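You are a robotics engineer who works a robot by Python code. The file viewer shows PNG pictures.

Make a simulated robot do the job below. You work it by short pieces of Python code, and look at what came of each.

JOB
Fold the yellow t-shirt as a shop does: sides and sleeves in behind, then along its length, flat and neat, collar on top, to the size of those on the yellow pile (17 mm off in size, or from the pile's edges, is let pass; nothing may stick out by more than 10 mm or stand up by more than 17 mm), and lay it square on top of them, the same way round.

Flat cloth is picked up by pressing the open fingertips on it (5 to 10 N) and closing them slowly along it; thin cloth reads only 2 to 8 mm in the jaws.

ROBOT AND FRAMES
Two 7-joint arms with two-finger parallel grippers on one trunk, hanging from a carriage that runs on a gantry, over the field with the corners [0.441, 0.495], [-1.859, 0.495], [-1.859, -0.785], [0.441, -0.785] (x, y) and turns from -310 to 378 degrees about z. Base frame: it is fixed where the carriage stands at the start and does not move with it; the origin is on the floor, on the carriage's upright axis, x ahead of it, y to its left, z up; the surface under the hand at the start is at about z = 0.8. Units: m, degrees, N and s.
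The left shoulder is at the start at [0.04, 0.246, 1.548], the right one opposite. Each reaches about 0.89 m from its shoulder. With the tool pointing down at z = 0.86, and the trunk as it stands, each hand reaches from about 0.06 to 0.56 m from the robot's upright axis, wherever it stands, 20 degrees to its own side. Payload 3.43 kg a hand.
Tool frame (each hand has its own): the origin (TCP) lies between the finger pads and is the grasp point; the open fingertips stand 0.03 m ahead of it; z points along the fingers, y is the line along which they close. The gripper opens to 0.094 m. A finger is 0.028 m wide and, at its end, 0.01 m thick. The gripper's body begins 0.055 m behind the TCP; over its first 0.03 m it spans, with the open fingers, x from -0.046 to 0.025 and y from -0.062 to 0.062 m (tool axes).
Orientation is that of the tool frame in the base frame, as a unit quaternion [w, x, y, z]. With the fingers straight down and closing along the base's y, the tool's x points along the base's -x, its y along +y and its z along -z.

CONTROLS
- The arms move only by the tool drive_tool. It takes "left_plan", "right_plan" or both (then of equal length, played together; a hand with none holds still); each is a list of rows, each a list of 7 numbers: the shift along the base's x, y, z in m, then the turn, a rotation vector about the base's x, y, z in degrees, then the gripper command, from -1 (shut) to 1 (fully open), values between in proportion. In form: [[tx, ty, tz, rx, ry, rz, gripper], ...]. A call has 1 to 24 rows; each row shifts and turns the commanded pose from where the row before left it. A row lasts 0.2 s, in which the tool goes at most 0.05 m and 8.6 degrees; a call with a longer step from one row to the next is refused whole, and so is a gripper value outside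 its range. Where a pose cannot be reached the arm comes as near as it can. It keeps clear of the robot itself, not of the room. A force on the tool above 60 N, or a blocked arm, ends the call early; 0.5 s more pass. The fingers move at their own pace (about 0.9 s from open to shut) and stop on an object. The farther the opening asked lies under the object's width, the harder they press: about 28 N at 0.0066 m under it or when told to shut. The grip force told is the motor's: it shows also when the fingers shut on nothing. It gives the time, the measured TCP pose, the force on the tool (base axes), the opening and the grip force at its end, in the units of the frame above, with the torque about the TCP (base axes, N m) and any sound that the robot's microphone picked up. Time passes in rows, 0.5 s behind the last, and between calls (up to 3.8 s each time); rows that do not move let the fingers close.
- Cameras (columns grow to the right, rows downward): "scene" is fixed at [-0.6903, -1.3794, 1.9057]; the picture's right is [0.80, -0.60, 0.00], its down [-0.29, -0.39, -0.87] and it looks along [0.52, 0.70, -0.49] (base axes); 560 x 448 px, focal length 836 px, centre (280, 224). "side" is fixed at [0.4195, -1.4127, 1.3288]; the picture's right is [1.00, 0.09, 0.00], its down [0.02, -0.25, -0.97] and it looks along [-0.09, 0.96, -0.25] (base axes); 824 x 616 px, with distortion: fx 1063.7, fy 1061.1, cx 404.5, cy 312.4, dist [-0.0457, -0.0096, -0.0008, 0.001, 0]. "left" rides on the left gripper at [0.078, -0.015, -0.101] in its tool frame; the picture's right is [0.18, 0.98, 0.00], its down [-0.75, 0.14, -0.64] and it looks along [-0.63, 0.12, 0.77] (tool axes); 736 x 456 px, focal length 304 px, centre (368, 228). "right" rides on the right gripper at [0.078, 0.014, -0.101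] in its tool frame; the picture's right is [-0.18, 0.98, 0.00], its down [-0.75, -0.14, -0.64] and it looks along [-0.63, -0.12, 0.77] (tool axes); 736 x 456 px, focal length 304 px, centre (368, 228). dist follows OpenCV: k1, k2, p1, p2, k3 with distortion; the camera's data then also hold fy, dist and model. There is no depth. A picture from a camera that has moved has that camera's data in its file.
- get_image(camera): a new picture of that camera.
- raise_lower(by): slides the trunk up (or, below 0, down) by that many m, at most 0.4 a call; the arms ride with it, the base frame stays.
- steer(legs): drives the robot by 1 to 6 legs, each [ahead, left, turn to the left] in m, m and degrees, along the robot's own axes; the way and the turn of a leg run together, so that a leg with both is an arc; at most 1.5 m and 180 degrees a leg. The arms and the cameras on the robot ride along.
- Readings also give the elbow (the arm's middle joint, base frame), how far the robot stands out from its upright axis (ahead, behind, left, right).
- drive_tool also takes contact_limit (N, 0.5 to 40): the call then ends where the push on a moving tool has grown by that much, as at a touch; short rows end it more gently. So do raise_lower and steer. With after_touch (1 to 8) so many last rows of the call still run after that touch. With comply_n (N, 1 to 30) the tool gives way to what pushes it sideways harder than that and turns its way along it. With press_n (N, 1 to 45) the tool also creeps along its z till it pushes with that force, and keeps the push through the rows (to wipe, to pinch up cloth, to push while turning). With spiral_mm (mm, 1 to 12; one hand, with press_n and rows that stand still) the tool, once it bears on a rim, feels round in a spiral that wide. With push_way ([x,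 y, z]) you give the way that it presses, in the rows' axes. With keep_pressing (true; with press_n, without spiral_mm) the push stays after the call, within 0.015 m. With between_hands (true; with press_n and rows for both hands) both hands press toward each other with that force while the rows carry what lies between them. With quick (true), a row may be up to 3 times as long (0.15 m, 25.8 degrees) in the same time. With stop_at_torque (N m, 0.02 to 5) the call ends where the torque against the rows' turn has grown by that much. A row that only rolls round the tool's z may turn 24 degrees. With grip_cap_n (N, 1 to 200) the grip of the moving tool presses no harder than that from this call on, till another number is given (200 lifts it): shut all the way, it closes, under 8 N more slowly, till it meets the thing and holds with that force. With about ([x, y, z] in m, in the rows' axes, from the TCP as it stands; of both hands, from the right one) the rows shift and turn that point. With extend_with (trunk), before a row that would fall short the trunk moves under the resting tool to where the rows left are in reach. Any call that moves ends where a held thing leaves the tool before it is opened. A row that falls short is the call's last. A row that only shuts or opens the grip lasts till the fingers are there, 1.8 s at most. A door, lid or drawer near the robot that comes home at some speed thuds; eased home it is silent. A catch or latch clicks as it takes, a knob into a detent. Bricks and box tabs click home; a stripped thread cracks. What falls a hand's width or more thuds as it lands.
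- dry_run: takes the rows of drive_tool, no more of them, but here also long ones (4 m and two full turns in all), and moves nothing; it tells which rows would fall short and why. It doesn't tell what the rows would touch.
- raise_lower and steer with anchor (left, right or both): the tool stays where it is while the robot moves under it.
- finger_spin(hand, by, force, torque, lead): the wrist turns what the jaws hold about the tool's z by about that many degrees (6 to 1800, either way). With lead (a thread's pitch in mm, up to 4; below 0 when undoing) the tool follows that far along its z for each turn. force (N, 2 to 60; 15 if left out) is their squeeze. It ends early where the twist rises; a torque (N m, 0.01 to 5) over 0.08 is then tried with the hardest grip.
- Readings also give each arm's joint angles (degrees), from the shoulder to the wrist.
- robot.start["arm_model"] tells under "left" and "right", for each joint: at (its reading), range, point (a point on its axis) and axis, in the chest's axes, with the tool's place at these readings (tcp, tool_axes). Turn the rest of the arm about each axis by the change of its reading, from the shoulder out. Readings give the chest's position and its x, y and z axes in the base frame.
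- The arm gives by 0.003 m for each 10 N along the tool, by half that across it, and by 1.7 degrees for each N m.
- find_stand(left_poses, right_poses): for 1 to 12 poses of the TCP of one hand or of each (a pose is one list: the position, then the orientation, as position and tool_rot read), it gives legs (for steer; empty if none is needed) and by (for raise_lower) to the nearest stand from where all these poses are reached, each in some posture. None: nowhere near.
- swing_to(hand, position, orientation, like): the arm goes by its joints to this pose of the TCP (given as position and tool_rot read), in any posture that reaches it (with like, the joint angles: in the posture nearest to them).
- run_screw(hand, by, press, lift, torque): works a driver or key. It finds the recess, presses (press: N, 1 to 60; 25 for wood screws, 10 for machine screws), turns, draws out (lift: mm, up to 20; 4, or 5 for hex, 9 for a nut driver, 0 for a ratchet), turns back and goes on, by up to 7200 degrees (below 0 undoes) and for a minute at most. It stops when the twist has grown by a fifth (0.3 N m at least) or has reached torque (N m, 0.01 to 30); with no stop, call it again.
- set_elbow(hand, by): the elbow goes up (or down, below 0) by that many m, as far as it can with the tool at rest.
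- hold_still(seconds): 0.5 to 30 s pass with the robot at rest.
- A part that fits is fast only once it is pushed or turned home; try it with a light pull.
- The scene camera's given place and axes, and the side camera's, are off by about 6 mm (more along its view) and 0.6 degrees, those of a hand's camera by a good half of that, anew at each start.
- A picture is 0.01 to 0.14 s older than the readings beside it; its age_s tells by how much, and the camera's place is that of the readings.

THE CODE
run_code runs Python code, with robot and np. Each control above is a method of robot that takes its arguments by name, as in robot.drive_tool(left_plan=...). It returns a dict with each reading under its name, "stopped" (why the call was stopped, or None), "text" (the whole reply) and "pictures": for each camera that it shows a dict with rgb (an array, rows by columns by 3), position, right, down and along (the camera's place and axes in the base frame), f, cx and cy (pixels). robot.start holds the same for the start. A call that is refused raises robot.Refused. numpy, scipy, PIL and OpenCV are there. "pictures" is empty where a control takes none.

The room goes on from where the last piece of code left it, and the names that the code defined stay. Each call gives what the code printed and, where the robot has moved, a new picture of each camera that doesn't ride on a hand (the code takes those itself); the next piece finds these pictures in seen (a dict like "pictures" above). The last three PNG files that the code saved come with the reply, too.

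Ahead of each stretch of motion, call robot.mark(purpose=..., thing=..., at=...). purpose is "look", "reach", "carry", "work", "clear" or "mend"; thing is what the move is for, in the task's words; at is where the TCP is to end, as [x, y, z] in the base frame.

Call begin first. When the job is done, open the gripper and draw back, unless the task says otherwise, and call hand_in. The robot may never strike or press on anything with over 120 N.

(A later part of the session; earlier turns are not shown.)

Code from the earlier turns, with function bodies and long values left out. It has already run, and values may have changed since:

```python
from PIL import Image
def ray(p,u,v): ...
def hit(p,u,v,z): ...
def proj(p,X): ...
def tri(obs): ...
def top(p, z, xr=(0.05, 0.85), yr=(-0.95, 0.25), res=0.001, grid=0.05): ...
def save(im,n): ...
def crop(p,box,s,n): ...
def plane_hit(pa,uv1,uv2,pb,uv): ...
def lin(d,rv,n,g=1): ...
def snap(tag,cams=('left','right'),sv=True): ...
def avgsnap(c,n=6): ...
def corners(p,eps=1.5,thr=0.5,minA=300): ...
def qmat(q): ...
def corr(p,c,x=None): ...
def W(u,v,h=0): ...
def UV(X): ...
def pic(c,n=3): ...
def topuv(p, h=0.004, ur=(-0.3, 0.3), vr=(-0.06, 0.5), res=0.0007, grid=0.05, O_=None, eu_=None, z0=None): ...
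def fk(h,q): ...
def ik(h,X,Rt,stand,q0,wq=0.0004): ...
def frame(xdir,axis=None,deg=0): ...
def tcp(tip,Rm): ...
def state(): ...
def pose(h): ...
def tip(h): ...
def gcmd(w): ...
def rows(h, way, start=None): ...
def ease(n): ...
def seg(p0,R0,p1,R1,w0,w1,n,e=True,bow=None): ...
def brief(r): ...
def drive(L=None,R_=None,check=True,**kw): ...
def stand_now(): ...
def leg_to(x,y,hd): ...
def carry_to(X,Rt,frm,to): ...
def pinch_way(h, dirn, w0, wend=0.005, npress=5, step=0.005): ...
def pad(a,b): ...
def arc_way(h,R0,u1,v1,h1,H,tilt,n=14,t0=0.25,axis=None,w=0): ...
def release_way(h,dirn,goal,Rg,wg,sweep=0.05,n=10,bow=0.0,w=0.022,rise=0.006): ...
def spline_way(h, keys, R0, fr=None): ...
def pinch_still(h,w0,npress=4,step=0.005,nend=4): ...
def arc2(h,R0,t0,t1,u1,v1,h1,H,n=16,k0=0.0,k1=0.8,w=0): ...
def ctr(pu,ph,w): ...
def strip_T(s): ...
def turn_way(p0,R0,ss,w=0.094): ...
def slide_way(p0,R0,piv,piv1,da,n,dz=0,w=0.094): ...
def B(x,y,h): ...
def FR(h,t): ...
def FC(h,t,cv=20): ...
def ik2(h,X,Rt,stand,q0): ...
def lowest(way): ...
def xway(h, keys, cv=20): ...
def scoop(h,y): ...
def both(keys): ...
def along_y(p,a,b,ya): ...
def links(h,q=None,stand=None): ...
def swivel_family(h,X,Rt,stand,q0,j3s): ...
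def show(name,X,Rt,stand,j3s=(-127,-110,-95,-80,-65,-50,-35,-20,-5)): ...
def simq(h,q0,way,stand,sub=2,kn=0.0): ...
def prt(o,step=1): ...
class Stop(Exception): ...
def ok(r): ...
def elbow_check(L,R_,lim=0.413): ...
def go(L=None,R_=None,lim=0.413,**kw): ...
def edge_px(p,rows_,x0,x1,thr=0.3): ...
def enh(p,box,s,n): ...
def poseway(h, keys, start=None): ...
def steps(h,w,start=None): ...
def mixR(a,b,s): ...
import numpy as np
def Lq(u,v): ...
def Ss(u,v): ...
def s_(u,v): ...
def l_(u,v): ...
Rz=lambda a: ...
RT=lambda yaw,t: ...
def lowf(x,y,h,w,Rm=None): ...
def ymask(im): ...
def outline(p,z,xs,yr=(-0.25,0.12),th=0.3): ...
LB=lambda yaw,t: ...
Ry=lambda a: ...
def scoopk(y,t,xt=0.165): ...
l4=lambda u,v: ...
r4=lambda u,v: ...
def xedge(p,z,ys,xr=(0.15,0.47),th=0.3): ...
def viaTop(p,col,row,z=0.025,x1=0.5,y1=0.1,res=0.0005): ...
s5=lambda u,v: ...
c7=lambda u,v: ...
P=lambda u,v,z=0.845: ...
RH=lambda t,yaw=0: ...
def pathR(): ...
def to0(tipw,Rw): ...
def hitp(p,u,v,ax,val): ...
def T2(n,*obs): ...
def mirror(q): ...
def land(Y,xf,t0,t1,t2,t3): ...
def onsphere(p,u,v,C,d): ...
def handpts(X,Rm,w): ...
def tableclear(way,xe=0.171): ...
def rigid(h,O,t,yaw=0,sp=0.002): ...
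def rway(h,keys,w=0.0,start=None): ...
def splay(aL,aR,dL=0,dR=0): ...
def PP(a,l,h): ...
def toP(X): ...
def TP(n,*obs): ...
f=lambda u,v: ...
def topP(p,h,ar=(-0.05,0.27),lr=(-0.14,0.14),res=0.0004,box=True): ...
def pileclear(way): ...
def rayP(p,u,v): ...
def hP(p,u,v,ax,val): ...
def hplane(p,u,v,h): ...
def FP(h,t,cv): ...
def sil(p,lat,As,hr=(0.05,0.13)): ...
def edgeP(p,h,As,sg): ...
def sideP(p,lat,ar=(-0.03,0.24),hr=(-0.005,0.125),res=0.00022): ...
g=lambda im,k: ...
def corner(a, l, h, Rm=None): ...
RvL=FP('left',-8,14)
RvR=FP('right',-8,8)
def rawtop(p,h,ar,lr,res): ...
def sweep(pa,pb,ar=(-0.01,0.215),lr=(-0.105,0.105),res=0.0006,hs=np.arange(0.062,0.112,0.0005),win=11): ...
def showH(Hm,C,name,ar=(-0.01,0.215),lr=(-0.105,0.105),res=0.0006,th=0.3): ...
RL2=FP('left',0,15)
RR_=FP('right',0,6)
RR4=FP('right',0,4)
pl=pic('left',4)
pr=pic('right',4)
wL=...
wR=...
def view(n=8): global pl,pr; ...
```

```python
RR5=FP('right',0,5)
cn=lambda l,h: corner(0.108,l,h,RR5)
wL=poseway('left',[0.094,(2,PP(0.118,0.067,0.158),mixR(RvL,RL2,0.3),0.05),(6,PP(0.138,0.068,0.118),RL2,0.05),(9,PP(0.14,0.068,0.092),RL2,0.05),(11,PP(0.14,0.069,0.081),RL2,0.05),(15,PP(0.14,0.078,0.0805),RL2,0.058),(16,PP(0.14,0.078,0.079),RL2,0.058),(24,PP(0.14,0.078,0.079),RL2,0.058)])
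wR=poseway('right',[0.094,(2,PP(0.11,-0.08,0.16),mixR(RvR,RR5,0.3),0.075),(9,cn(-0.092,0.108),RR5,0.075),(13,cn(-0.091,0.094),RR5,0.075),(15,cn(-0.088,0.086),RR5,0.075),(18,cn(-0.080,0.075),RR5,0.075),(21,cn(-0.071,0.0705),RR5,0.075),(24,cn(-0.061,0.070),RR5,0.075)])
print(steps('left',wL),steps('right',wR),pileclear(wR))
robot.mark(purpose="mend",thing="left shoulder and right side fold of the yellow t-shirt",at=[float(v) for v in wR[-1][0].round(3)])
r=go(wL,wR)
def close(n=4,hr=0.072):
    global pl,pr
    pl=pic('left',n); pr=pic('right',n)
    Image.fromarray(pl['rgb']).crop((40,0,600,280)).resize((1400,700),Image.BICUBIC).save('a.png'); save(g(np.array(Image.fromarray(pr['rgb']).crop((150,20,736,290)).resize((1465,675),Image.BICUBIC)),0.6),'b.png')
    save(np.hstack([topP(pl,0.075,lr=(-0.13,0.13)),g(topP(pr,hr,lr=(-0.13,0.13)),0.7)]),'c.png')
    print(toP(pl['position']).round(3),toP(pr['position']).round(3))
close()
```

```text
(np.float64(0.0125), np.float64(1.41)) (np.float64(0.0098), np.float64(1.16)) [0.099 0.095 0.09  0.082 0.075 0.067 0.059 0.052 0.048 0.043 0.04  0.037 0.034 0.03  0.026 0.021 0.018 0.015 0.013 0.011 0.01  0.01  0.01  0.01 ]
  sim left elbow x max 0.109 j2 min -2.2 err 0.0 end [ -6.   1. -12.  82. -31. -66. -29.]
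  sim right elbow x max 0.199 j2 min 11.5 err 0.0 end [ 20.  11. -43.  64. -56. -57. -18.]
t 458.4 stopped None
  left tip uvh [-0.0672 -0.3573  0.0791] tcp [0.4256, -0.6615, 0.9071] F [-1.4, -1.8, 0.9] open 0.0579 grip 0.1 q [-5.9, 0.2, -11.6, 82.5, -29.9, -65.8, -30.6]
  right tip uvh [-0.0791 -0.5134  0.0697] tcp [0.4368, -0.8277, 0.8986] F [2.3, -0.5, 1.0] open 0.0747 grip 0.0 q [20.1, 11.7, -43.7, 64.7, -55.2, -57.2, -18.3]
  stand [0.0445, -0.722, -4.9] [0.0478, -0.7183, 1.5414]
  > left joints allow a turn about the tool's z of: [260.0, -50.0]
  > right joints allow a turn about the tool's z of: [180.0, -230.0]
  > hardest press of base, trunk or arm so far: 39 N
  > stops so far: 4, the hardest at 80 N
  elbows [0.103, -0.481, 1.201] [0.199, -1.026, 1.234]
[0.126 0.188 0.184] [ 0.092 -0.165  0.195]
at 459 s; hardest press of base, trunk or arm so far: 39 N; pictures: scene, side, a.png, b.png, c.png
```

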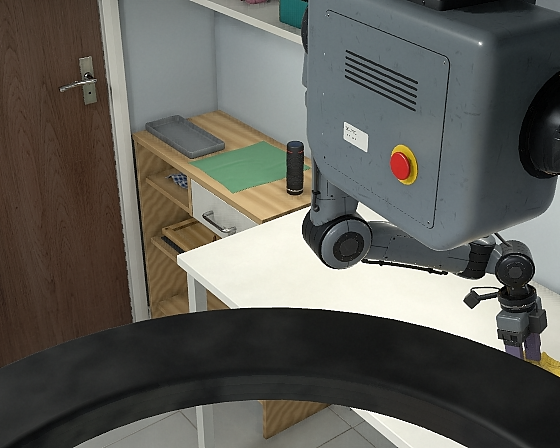

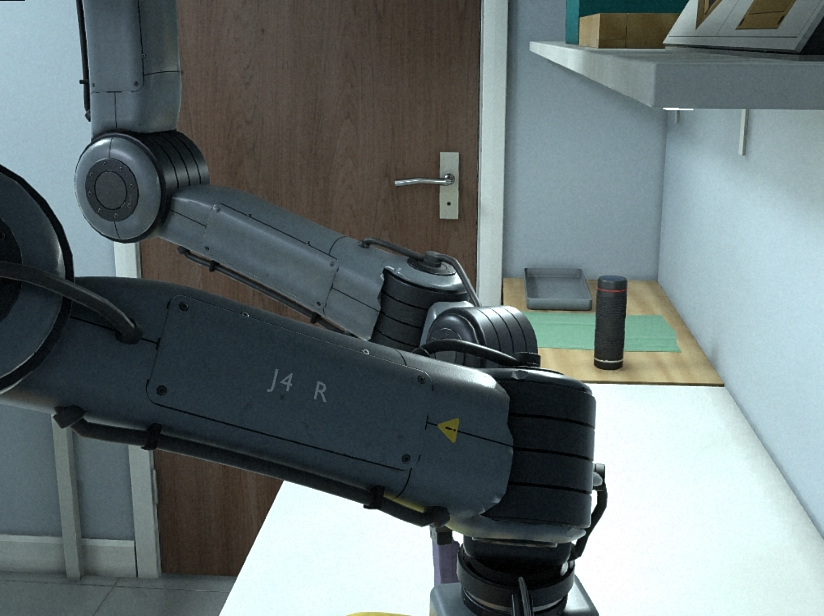

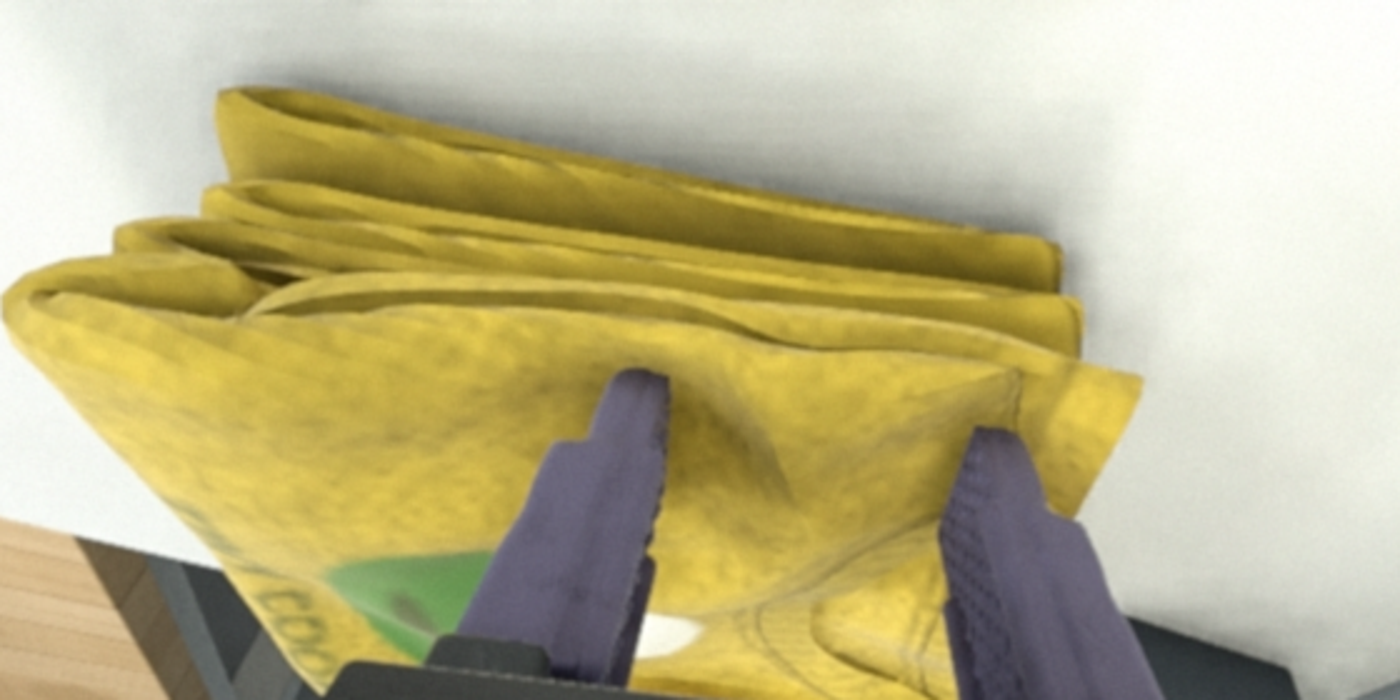

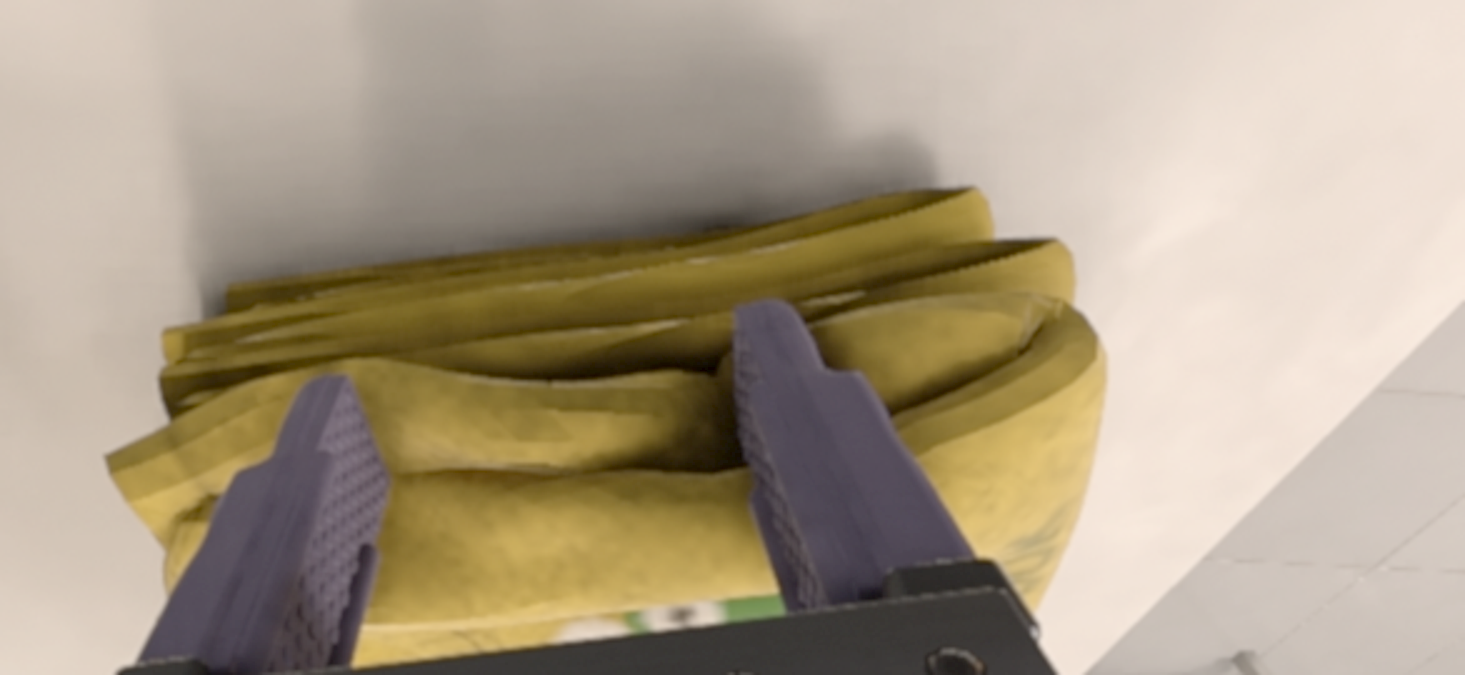

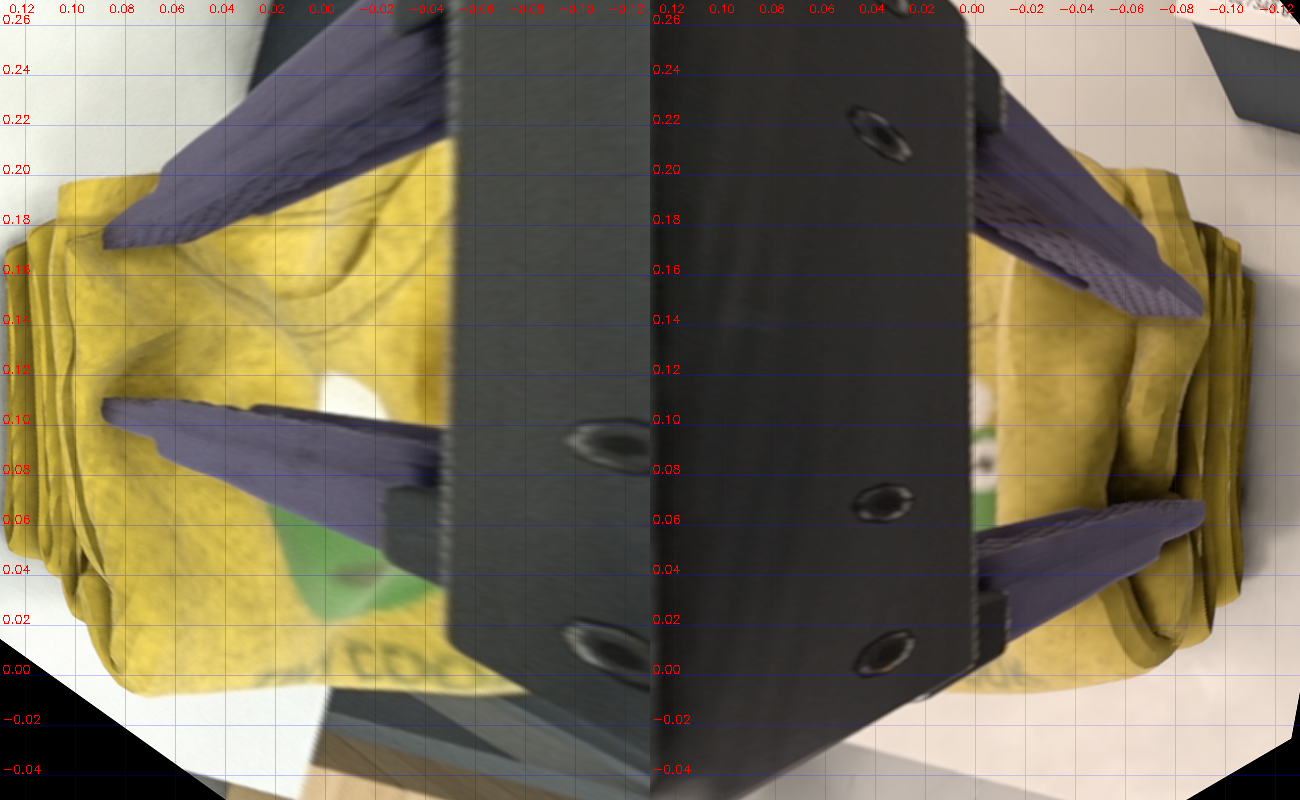

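```python
wR=poseway('right',[0.075,(3,cn(-0.060,0.064),RR5,0.075)])
robot.mark(purpose="work",thing="right side fold of the yellow t-shirt, to press it flat",at=[float(v) for v in wR[-1][0].round(3)])
try: r=go(None,wR,contact_limit=8)
except Stop as e: print('stop',e)
print(toP(tip('right')))
wL=poseway('left',[0.058,(2,PP(0.14,0.078,0.092),RL2,0.058),(4,PP(0.135,0.076,0.122),RL2,0.062),(9,PP(0.11,0.066,0.17),RvL,0.094)])
wR=poseway('right',[0.075,(2,cn(-0.062,0.078),RR5,0.075),(4,cn(-0.080,0.092),RR5,0.075),(6,cn(-0.082,0.125),RR5,0.08),(9,PP(0.11,-0.072,0.17),RvR,0.094)])
robot.mark(purpose="clear",thing="folded yellow t-shirt",at=[float(v) for v in wR[-1][0].round(3)])
r=go(wL,wR)
V9=view()
```

```text
sim right elbow x max 0.201 j2 min 11.3 err 0.0 end [ 20.  11. -44.  63. -54. -56. -19.]
t 459.8 stopped stopped in row 3 (right hand): the force on the tool changed by as much as was asked; the commanded pose now lies on the row's line, as far along as the tool got
  left tip uvh [-0.0671 -0.3574  0.0791] tcp [0.4257, -0.6616, 0.9071] F [-1.9, -1.5, 0.9] open 0.0579 grip 0.1 q [-5.9, 0.2, -11.6, 82.5, -30.0, -65.8, -30.6]
  right tip uvh [-0.079  -0.5134  0.0692] tcp [0.4369, -0.8278, 0.8981] F [0.9, -2.2, 3.6] open 0.0747 grip 0.1 q [20.0, 11.8, -43.6, 64.7, -55.0, -57.0, -18.2]
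  stand [0.0445, -0.722, -4.9] [0.0478, -0.7183, 1.5413]
  > right joints allow a turn about the tool's z of: [190.0, -230.0]
  > hardest press of base, trunk or arm so far: 39 N
  > stops so far: 4, the hardest at 80 N
  > stopped in row 3 (right hand): the force on the tool changed by as much as was asked; the commanded pose now lies on the row's line, as far along as the tool got
  elbows [0.103, -0.481, 1.201] [0.199, -1.026, 1.233]
stop stopped in row 3 (right hand): the force on the tool changed by as much as was asked; the commanded pose now lies on the row's line, as far along as the tool got
[ 0.1088 -0.0755  0.0692]
  sim left elbow x max 0.102 j2 min -3.0 err 0.0 end [-12.   8. -24. 106. -23. -74. -23.]
  sim right elbow x max 0.199 j2 min 11.8 err 0.0 end [ 14.  15. -33.  88. -75. -63.  -3.]
t 462.6 stopped None
  left tip uvh [-0.0963 -0.3739  0.1704] tcp [0.3952, -0.6831, 0.9982] F [-1.7, 0.1, -0.7] open 0.0939 grip 0.1 q [-12.4, 7.6, -24.1, 105.6, -23.8, -74.3, -22.3]
  right tip uvh [-0.0788 -0.5084  0.1694] tcp [0.4333, -0.8253, 0.9979] F [0.9, 0.9, -0.8] open 0.0939 grip 0.1 q [14.5, 14.7, -32.7, 87.9, -75.8, -62.9, -2.1]
  stand [0.0445, -0.722, -4.9] [0.0477, -0.7182, 1.5413]
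  > left joints allow a turn about the tool's z of: [270.0, -110.0]
  > right joints allow a turn about the tool's z of: [280.0, -230.0]
  > hardest press of base, trunk or arm so far: 39 N
  > stops so far: 4, the hardest at 80 N
  elbows [0.066, -0.44, 1.206] [0.17, -1.045, 1.227]
[0.081 0.174 0.274] [ 0.078 -0.167  0.287]
at 463 s; hardest press of base, trunk or arm so far: 39 N; pictures: scene, side, a.png, b.png, c.png
```

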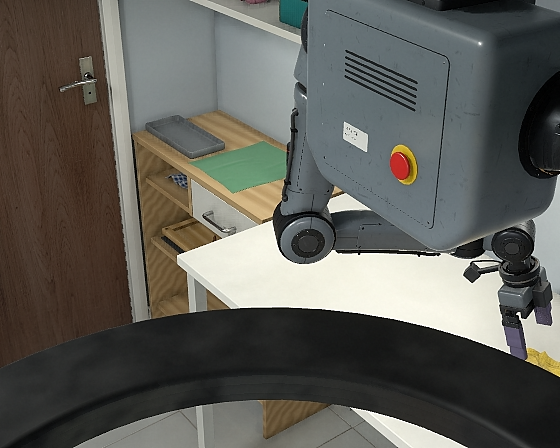

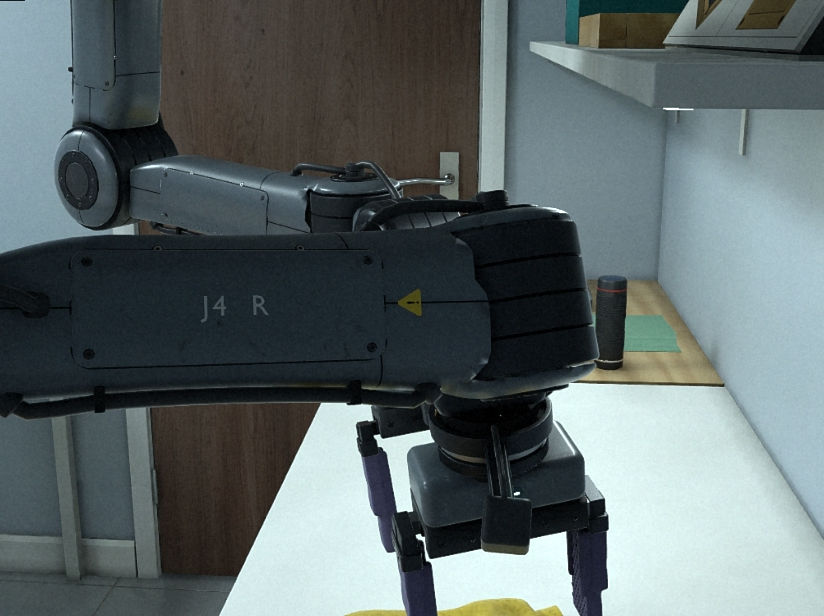

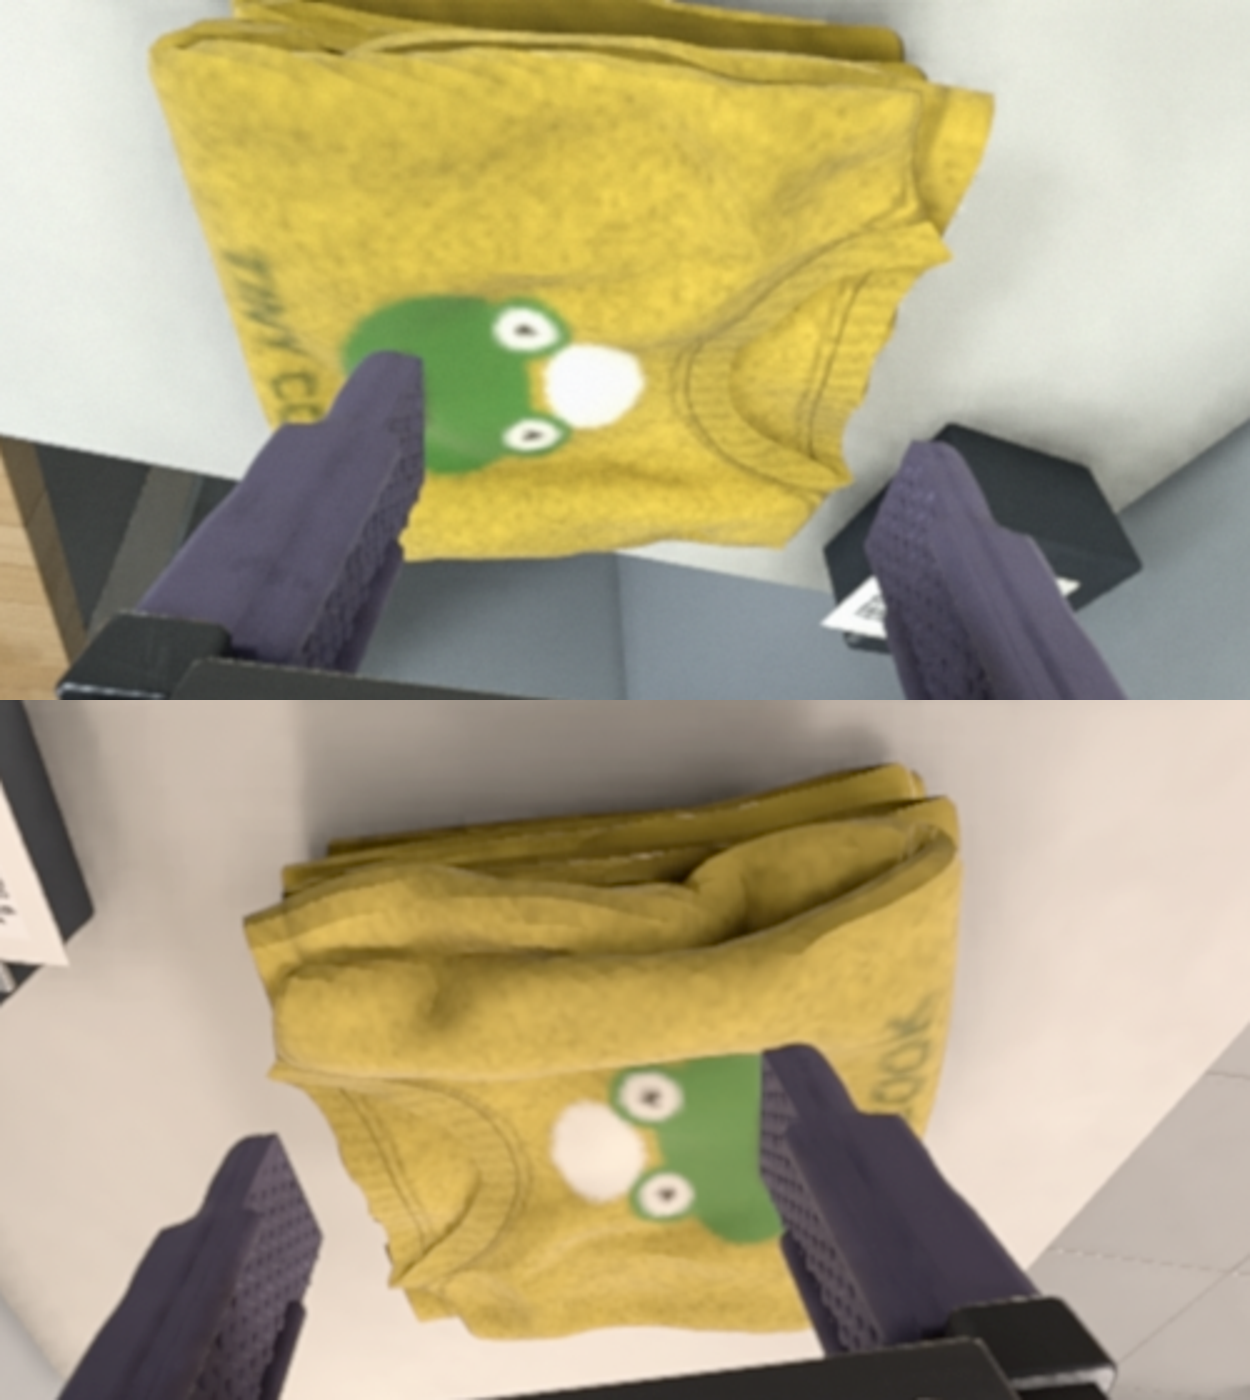

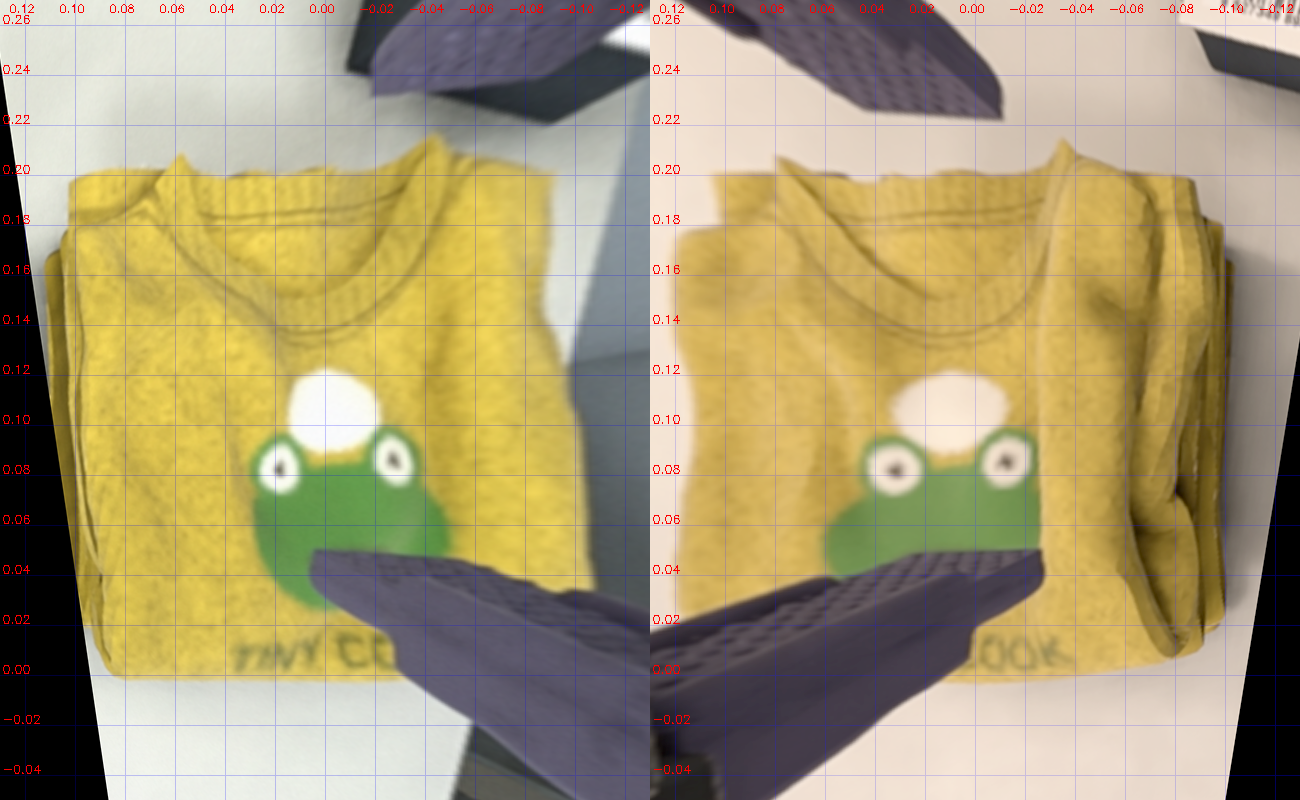

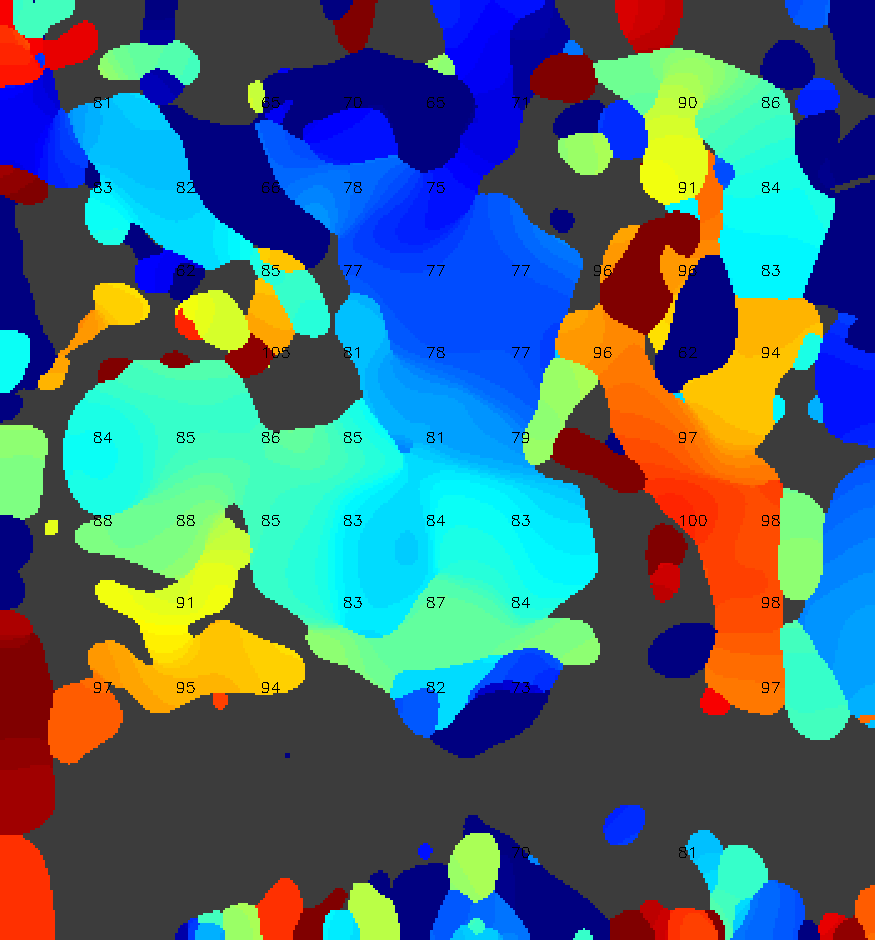

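```python
RL1=FP('left',0,10); RR5=FP('right',0,5)
wL=poseway('left',[0.094,(2,PP(0.095,0.065,0.16),mixR(RvL,RL1,0.3),0.03),(7,PP(0.05,0.062,0.118),RL1,0.03),(10,PP(0.046,0.061,0.099),RL1,0.03),(13,PP(0.046,0.062,0.086),RL1,0.03),(15,PP(0.046,0.062,0.080),RL1,0.03)])
wR=poseway('right',[0.094,(2,PP(0.097,-0.068,0.16),mixR(RvR,RR5,0.3),0.04),(7,PP(0.062,-0.056,0.118),RR5,0.04),(10,PP(0.060,-0.055,0.100),RR5,0.04),(13,PP(0.060,-0.059,0.087),RR5,0.04),(15,PP(0.060,-0.059,0.081),RR5,0.04)])
robot.mark(purpose="work",thing="folded yellow t-shirt, to press it flat",at=[float(v) for v in wR[-1][0].round(3)])
r=go(wL,wR)
def still(h,w,n): X,Rm=pose(h); return [(X,Rm,w)]*n
r=go(still('left',0.03,5),still('right',0.04,5),press_n=8)
print(toP(tip('left')),toP(tip('right')))
close()
```

```text
sim left elbow x max 0.073 j2 min 5.9 err 0.0 end [-11.   7. -32.  91. -18. -69. -20.]
  sim right elbow x max 0.168 j2 min 13.4 err 0.0 end [ 14.  15. -43.  77. -60. -61. -11.]
t 466.1 stopped None
  left tip uvh [-0.1583 -0.3845  0.0797] tcp [0.3397, -0.703, 0.9083] F [-2.2, 0.6, 1.7] open 0.0306 grip 0.9 q [-10.6, 7.4, -31.7, 90.3, -18.8, -68.8, -20.0]
  right tip uvh [-0.1288 -0.5028  0.0814] tcp [0.3864, -0.824, 0.9103] F [1.5, 0.2, 1.6] open 0.0393 grip 0.7 q [13.7, 15.4, -43.3, 76.5, -59.8, -60.3, -10.8]
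  stand [0.0445, -0.722, -4.9] [0.0477, -0.7182, 1.5414]
  > left joints allow a turn about the tool's z of: [270.0, -90.0]
  > right joints allow a turn about the tool's z of: [220.0, -230.0]
  > hardest press of base, trunk or arm so far: 39 N
  > stops so far: 4, the hardest at 80 N
  elbows [0.075, -0.446, 1.204] [0.161, -1.044, 1.224]
  sim left elbow x max 0.075 j2 min 7.4 err 0.0 end [-11.   7. -32.  90. -19. -69. -20.]
  sim right elbow x max 0.161 j2 min 15.4 err 0.0 end [ 14.  15. -43.  76. -60. -60. -11.]
t 468.1 stopped None
  left tip uvh [-0.1578 -0.3853  0.0758] tcp [0.3403, -0.7037, 0.9044] F [-1.9, 0.4, 3.8] open 0.03 grip 0.0 q [-10.2, 7.4, -32.1, 89.4, -18.4, -68.1, -20.0]
  right tip uvh [-0.1291 -0.5026  0.0764] tcp [0.386, -0.8237, 0.9053] F [0.7, 1.0, 4.6] open 0.0393 grip 0.4 q [13.8, 15.5, -44.3, 75.8, -58.1, -59.7, -11.8]
  stand [0.0445, -0.722, -4.9] [0.0478, -0.7182, 1.5413]
  > left joints allow a turn about the tool's z of: [270.0, -80.0]
  > right joints allow a turn about the tool's z of: [210.0, -230.0]
  > hardest press of base, trunk or arm so far: 39 N
  > stops so far: 4, the hardest at 80 N
  elbows [0.0761, -0.446, 1.204] [0.162, -1.045, 1.224]
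[0.0468 0.0615 0.0758] [ 0.0604 -0.0585  0.0764]
[0.033 0.161 0.191] [ 0.044 -0.149  0.201]
at 468 s; hardest press of base, trunk or arm so far: 39 N; pictures: scene, side, a.png, b.png, c.png
```

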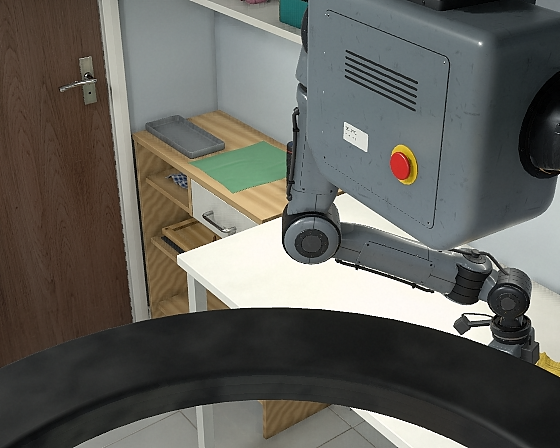

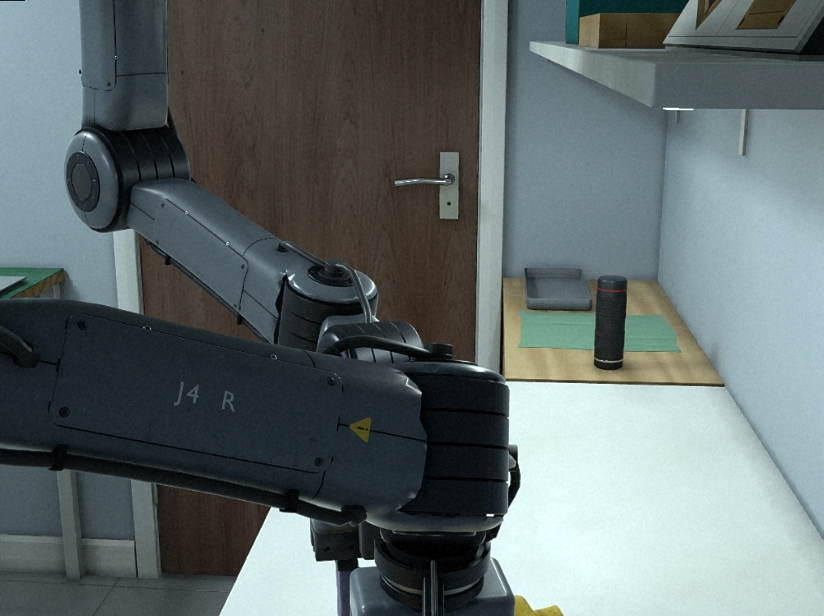

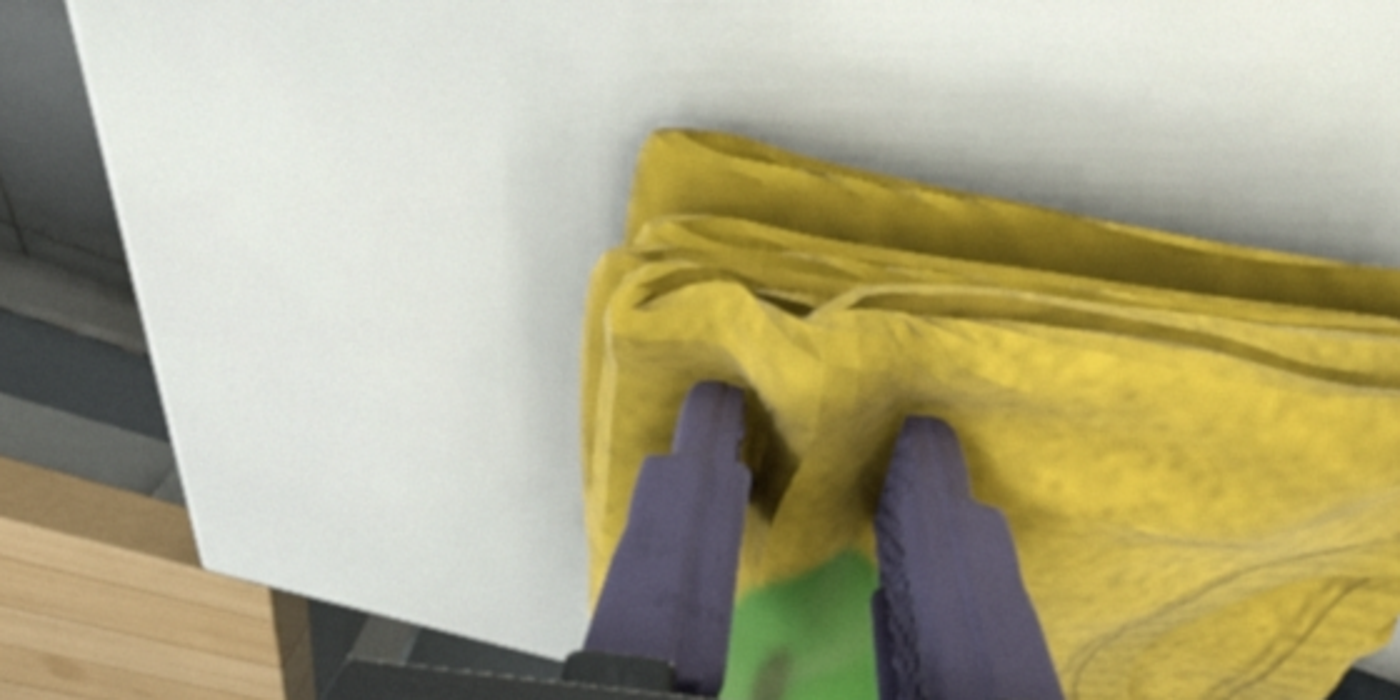

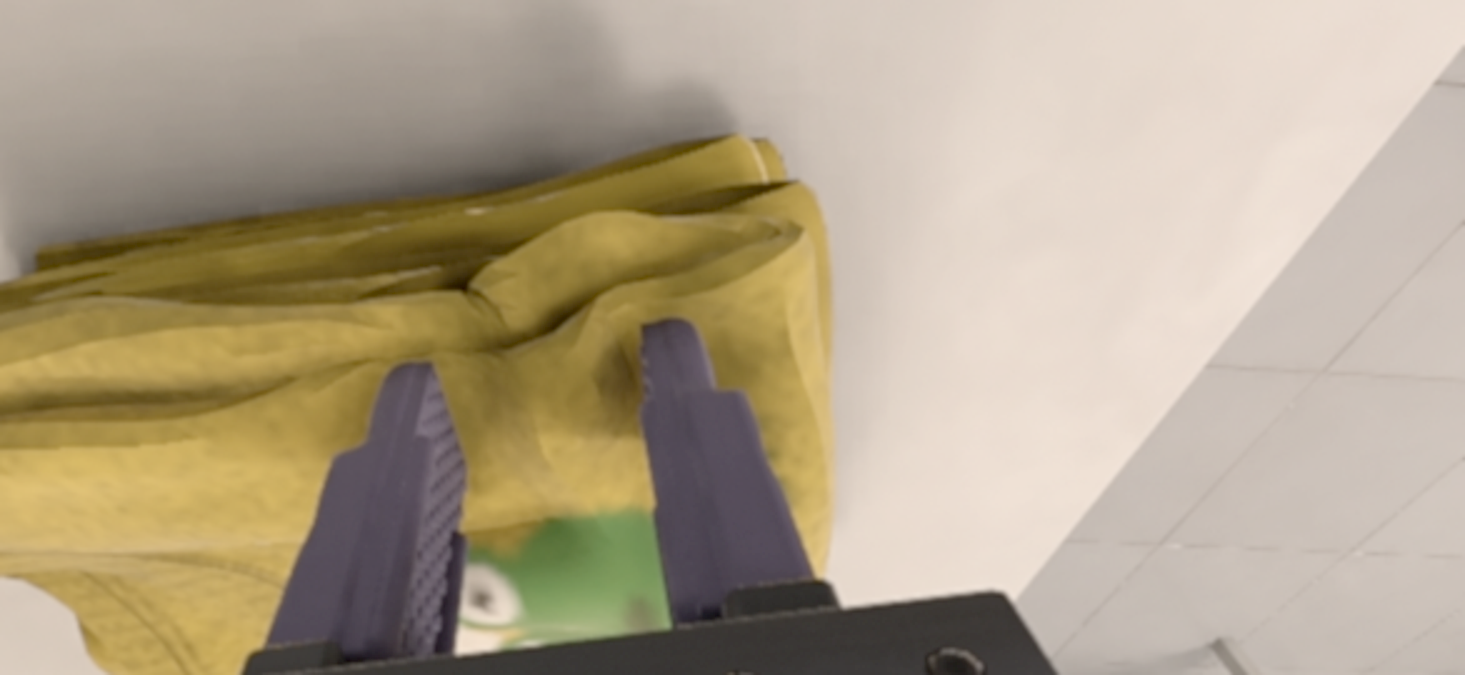

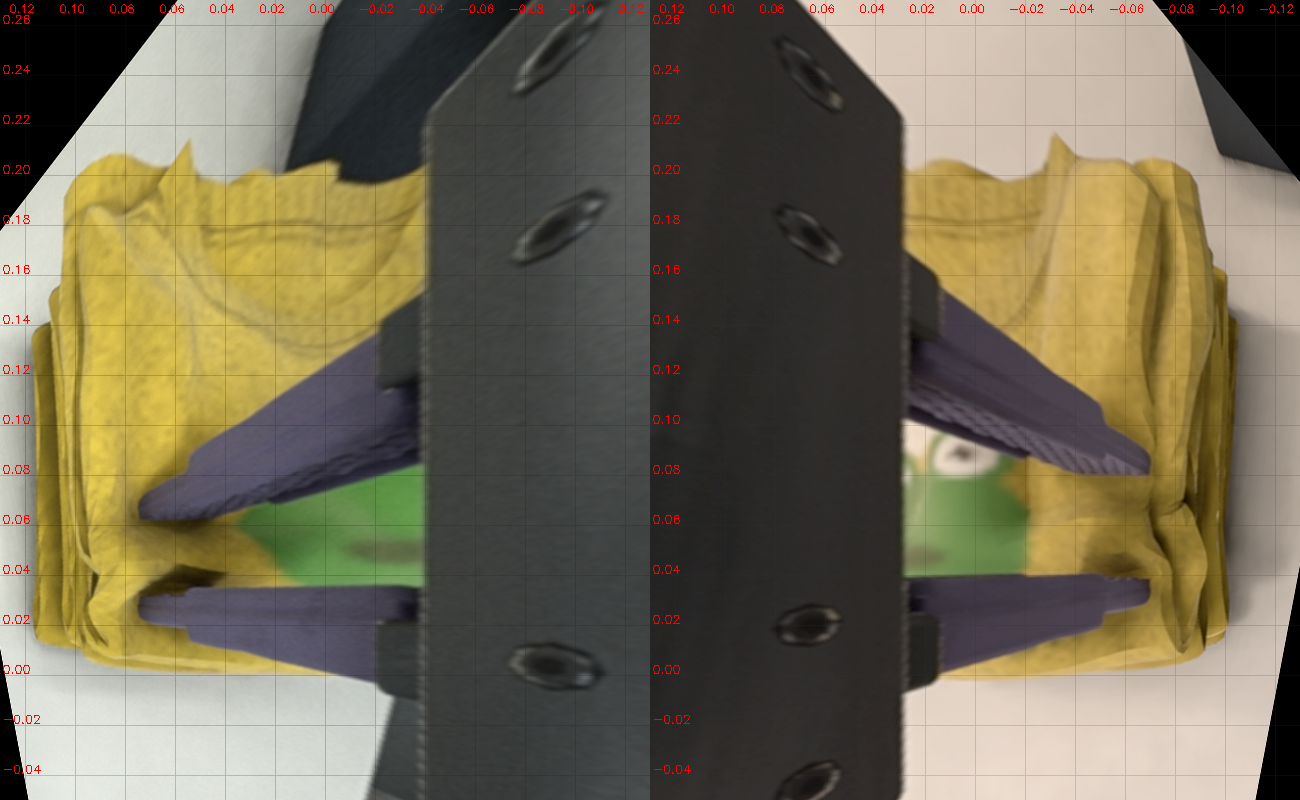

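```python
def hold(h,ws): X,Rm=pose(h); return [(X,Rm,w) for w in ws]
r=go(hold('left',[0.034,0.038,0.042,0.046,0.046,0.046]),hold('right',[0.042,0.045,0.048,0.051,0.051,0.051]),grip_cap_n=200)
close()
```

```text
sim left elbow x max 0.077 j2 min 7.4 err 0.0 end [-10.   7. -32.  89. -18. -68. -20.]
  sim right elbow x max 0.162 j2 min 15.6 err 0.0 end [ 14.  16. -44.  76. -58. -60. -12.]
t 470.6 stopped None
  left tip uvh [-0.1575 -0.385   0.0756] tcp [0.3405, -0.7033, 0.9042] F [-1.9, 0.3, 3.6] open 0.0456 grip 0.0 q [-10.2, 7.4, -32.0, 89.4, -18.5, -67.9, -20.1]
  right tip uvh [-0.129  -0.5033  0.078 ] tcp [0.3862, -0.8244, 0.9069] F [1.1, 0.6, 0.8] open 0.0507 grip 0.1 q [13.8, 15.6, -44.1, 76.0, -58.7, -59.9, -11.5]
  stand [0.0445, -0.722, -4.9] [0.0477, -0.7182, 1.5414]
  > left joints allow a turn about the tool's z of: [270.0, -90.0]
  > right joints allow a turn about the tool's z of: [210.0, -230.0]
  > hardest press of base, trunk or arm so far: 39 N
  > stops so far: 4, the hardest at 80 N
  elbows [0.0761, -0.446, 1.204] [0.162, -1.045, 1.224]
[0.033 0.162 0.19 ] [ 0.044 -0.149  0.203]
at 471 s; hardest press of base, trunk or arm so far: 39 N; pictures: scene, side, a.png, b.png, c.png
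```

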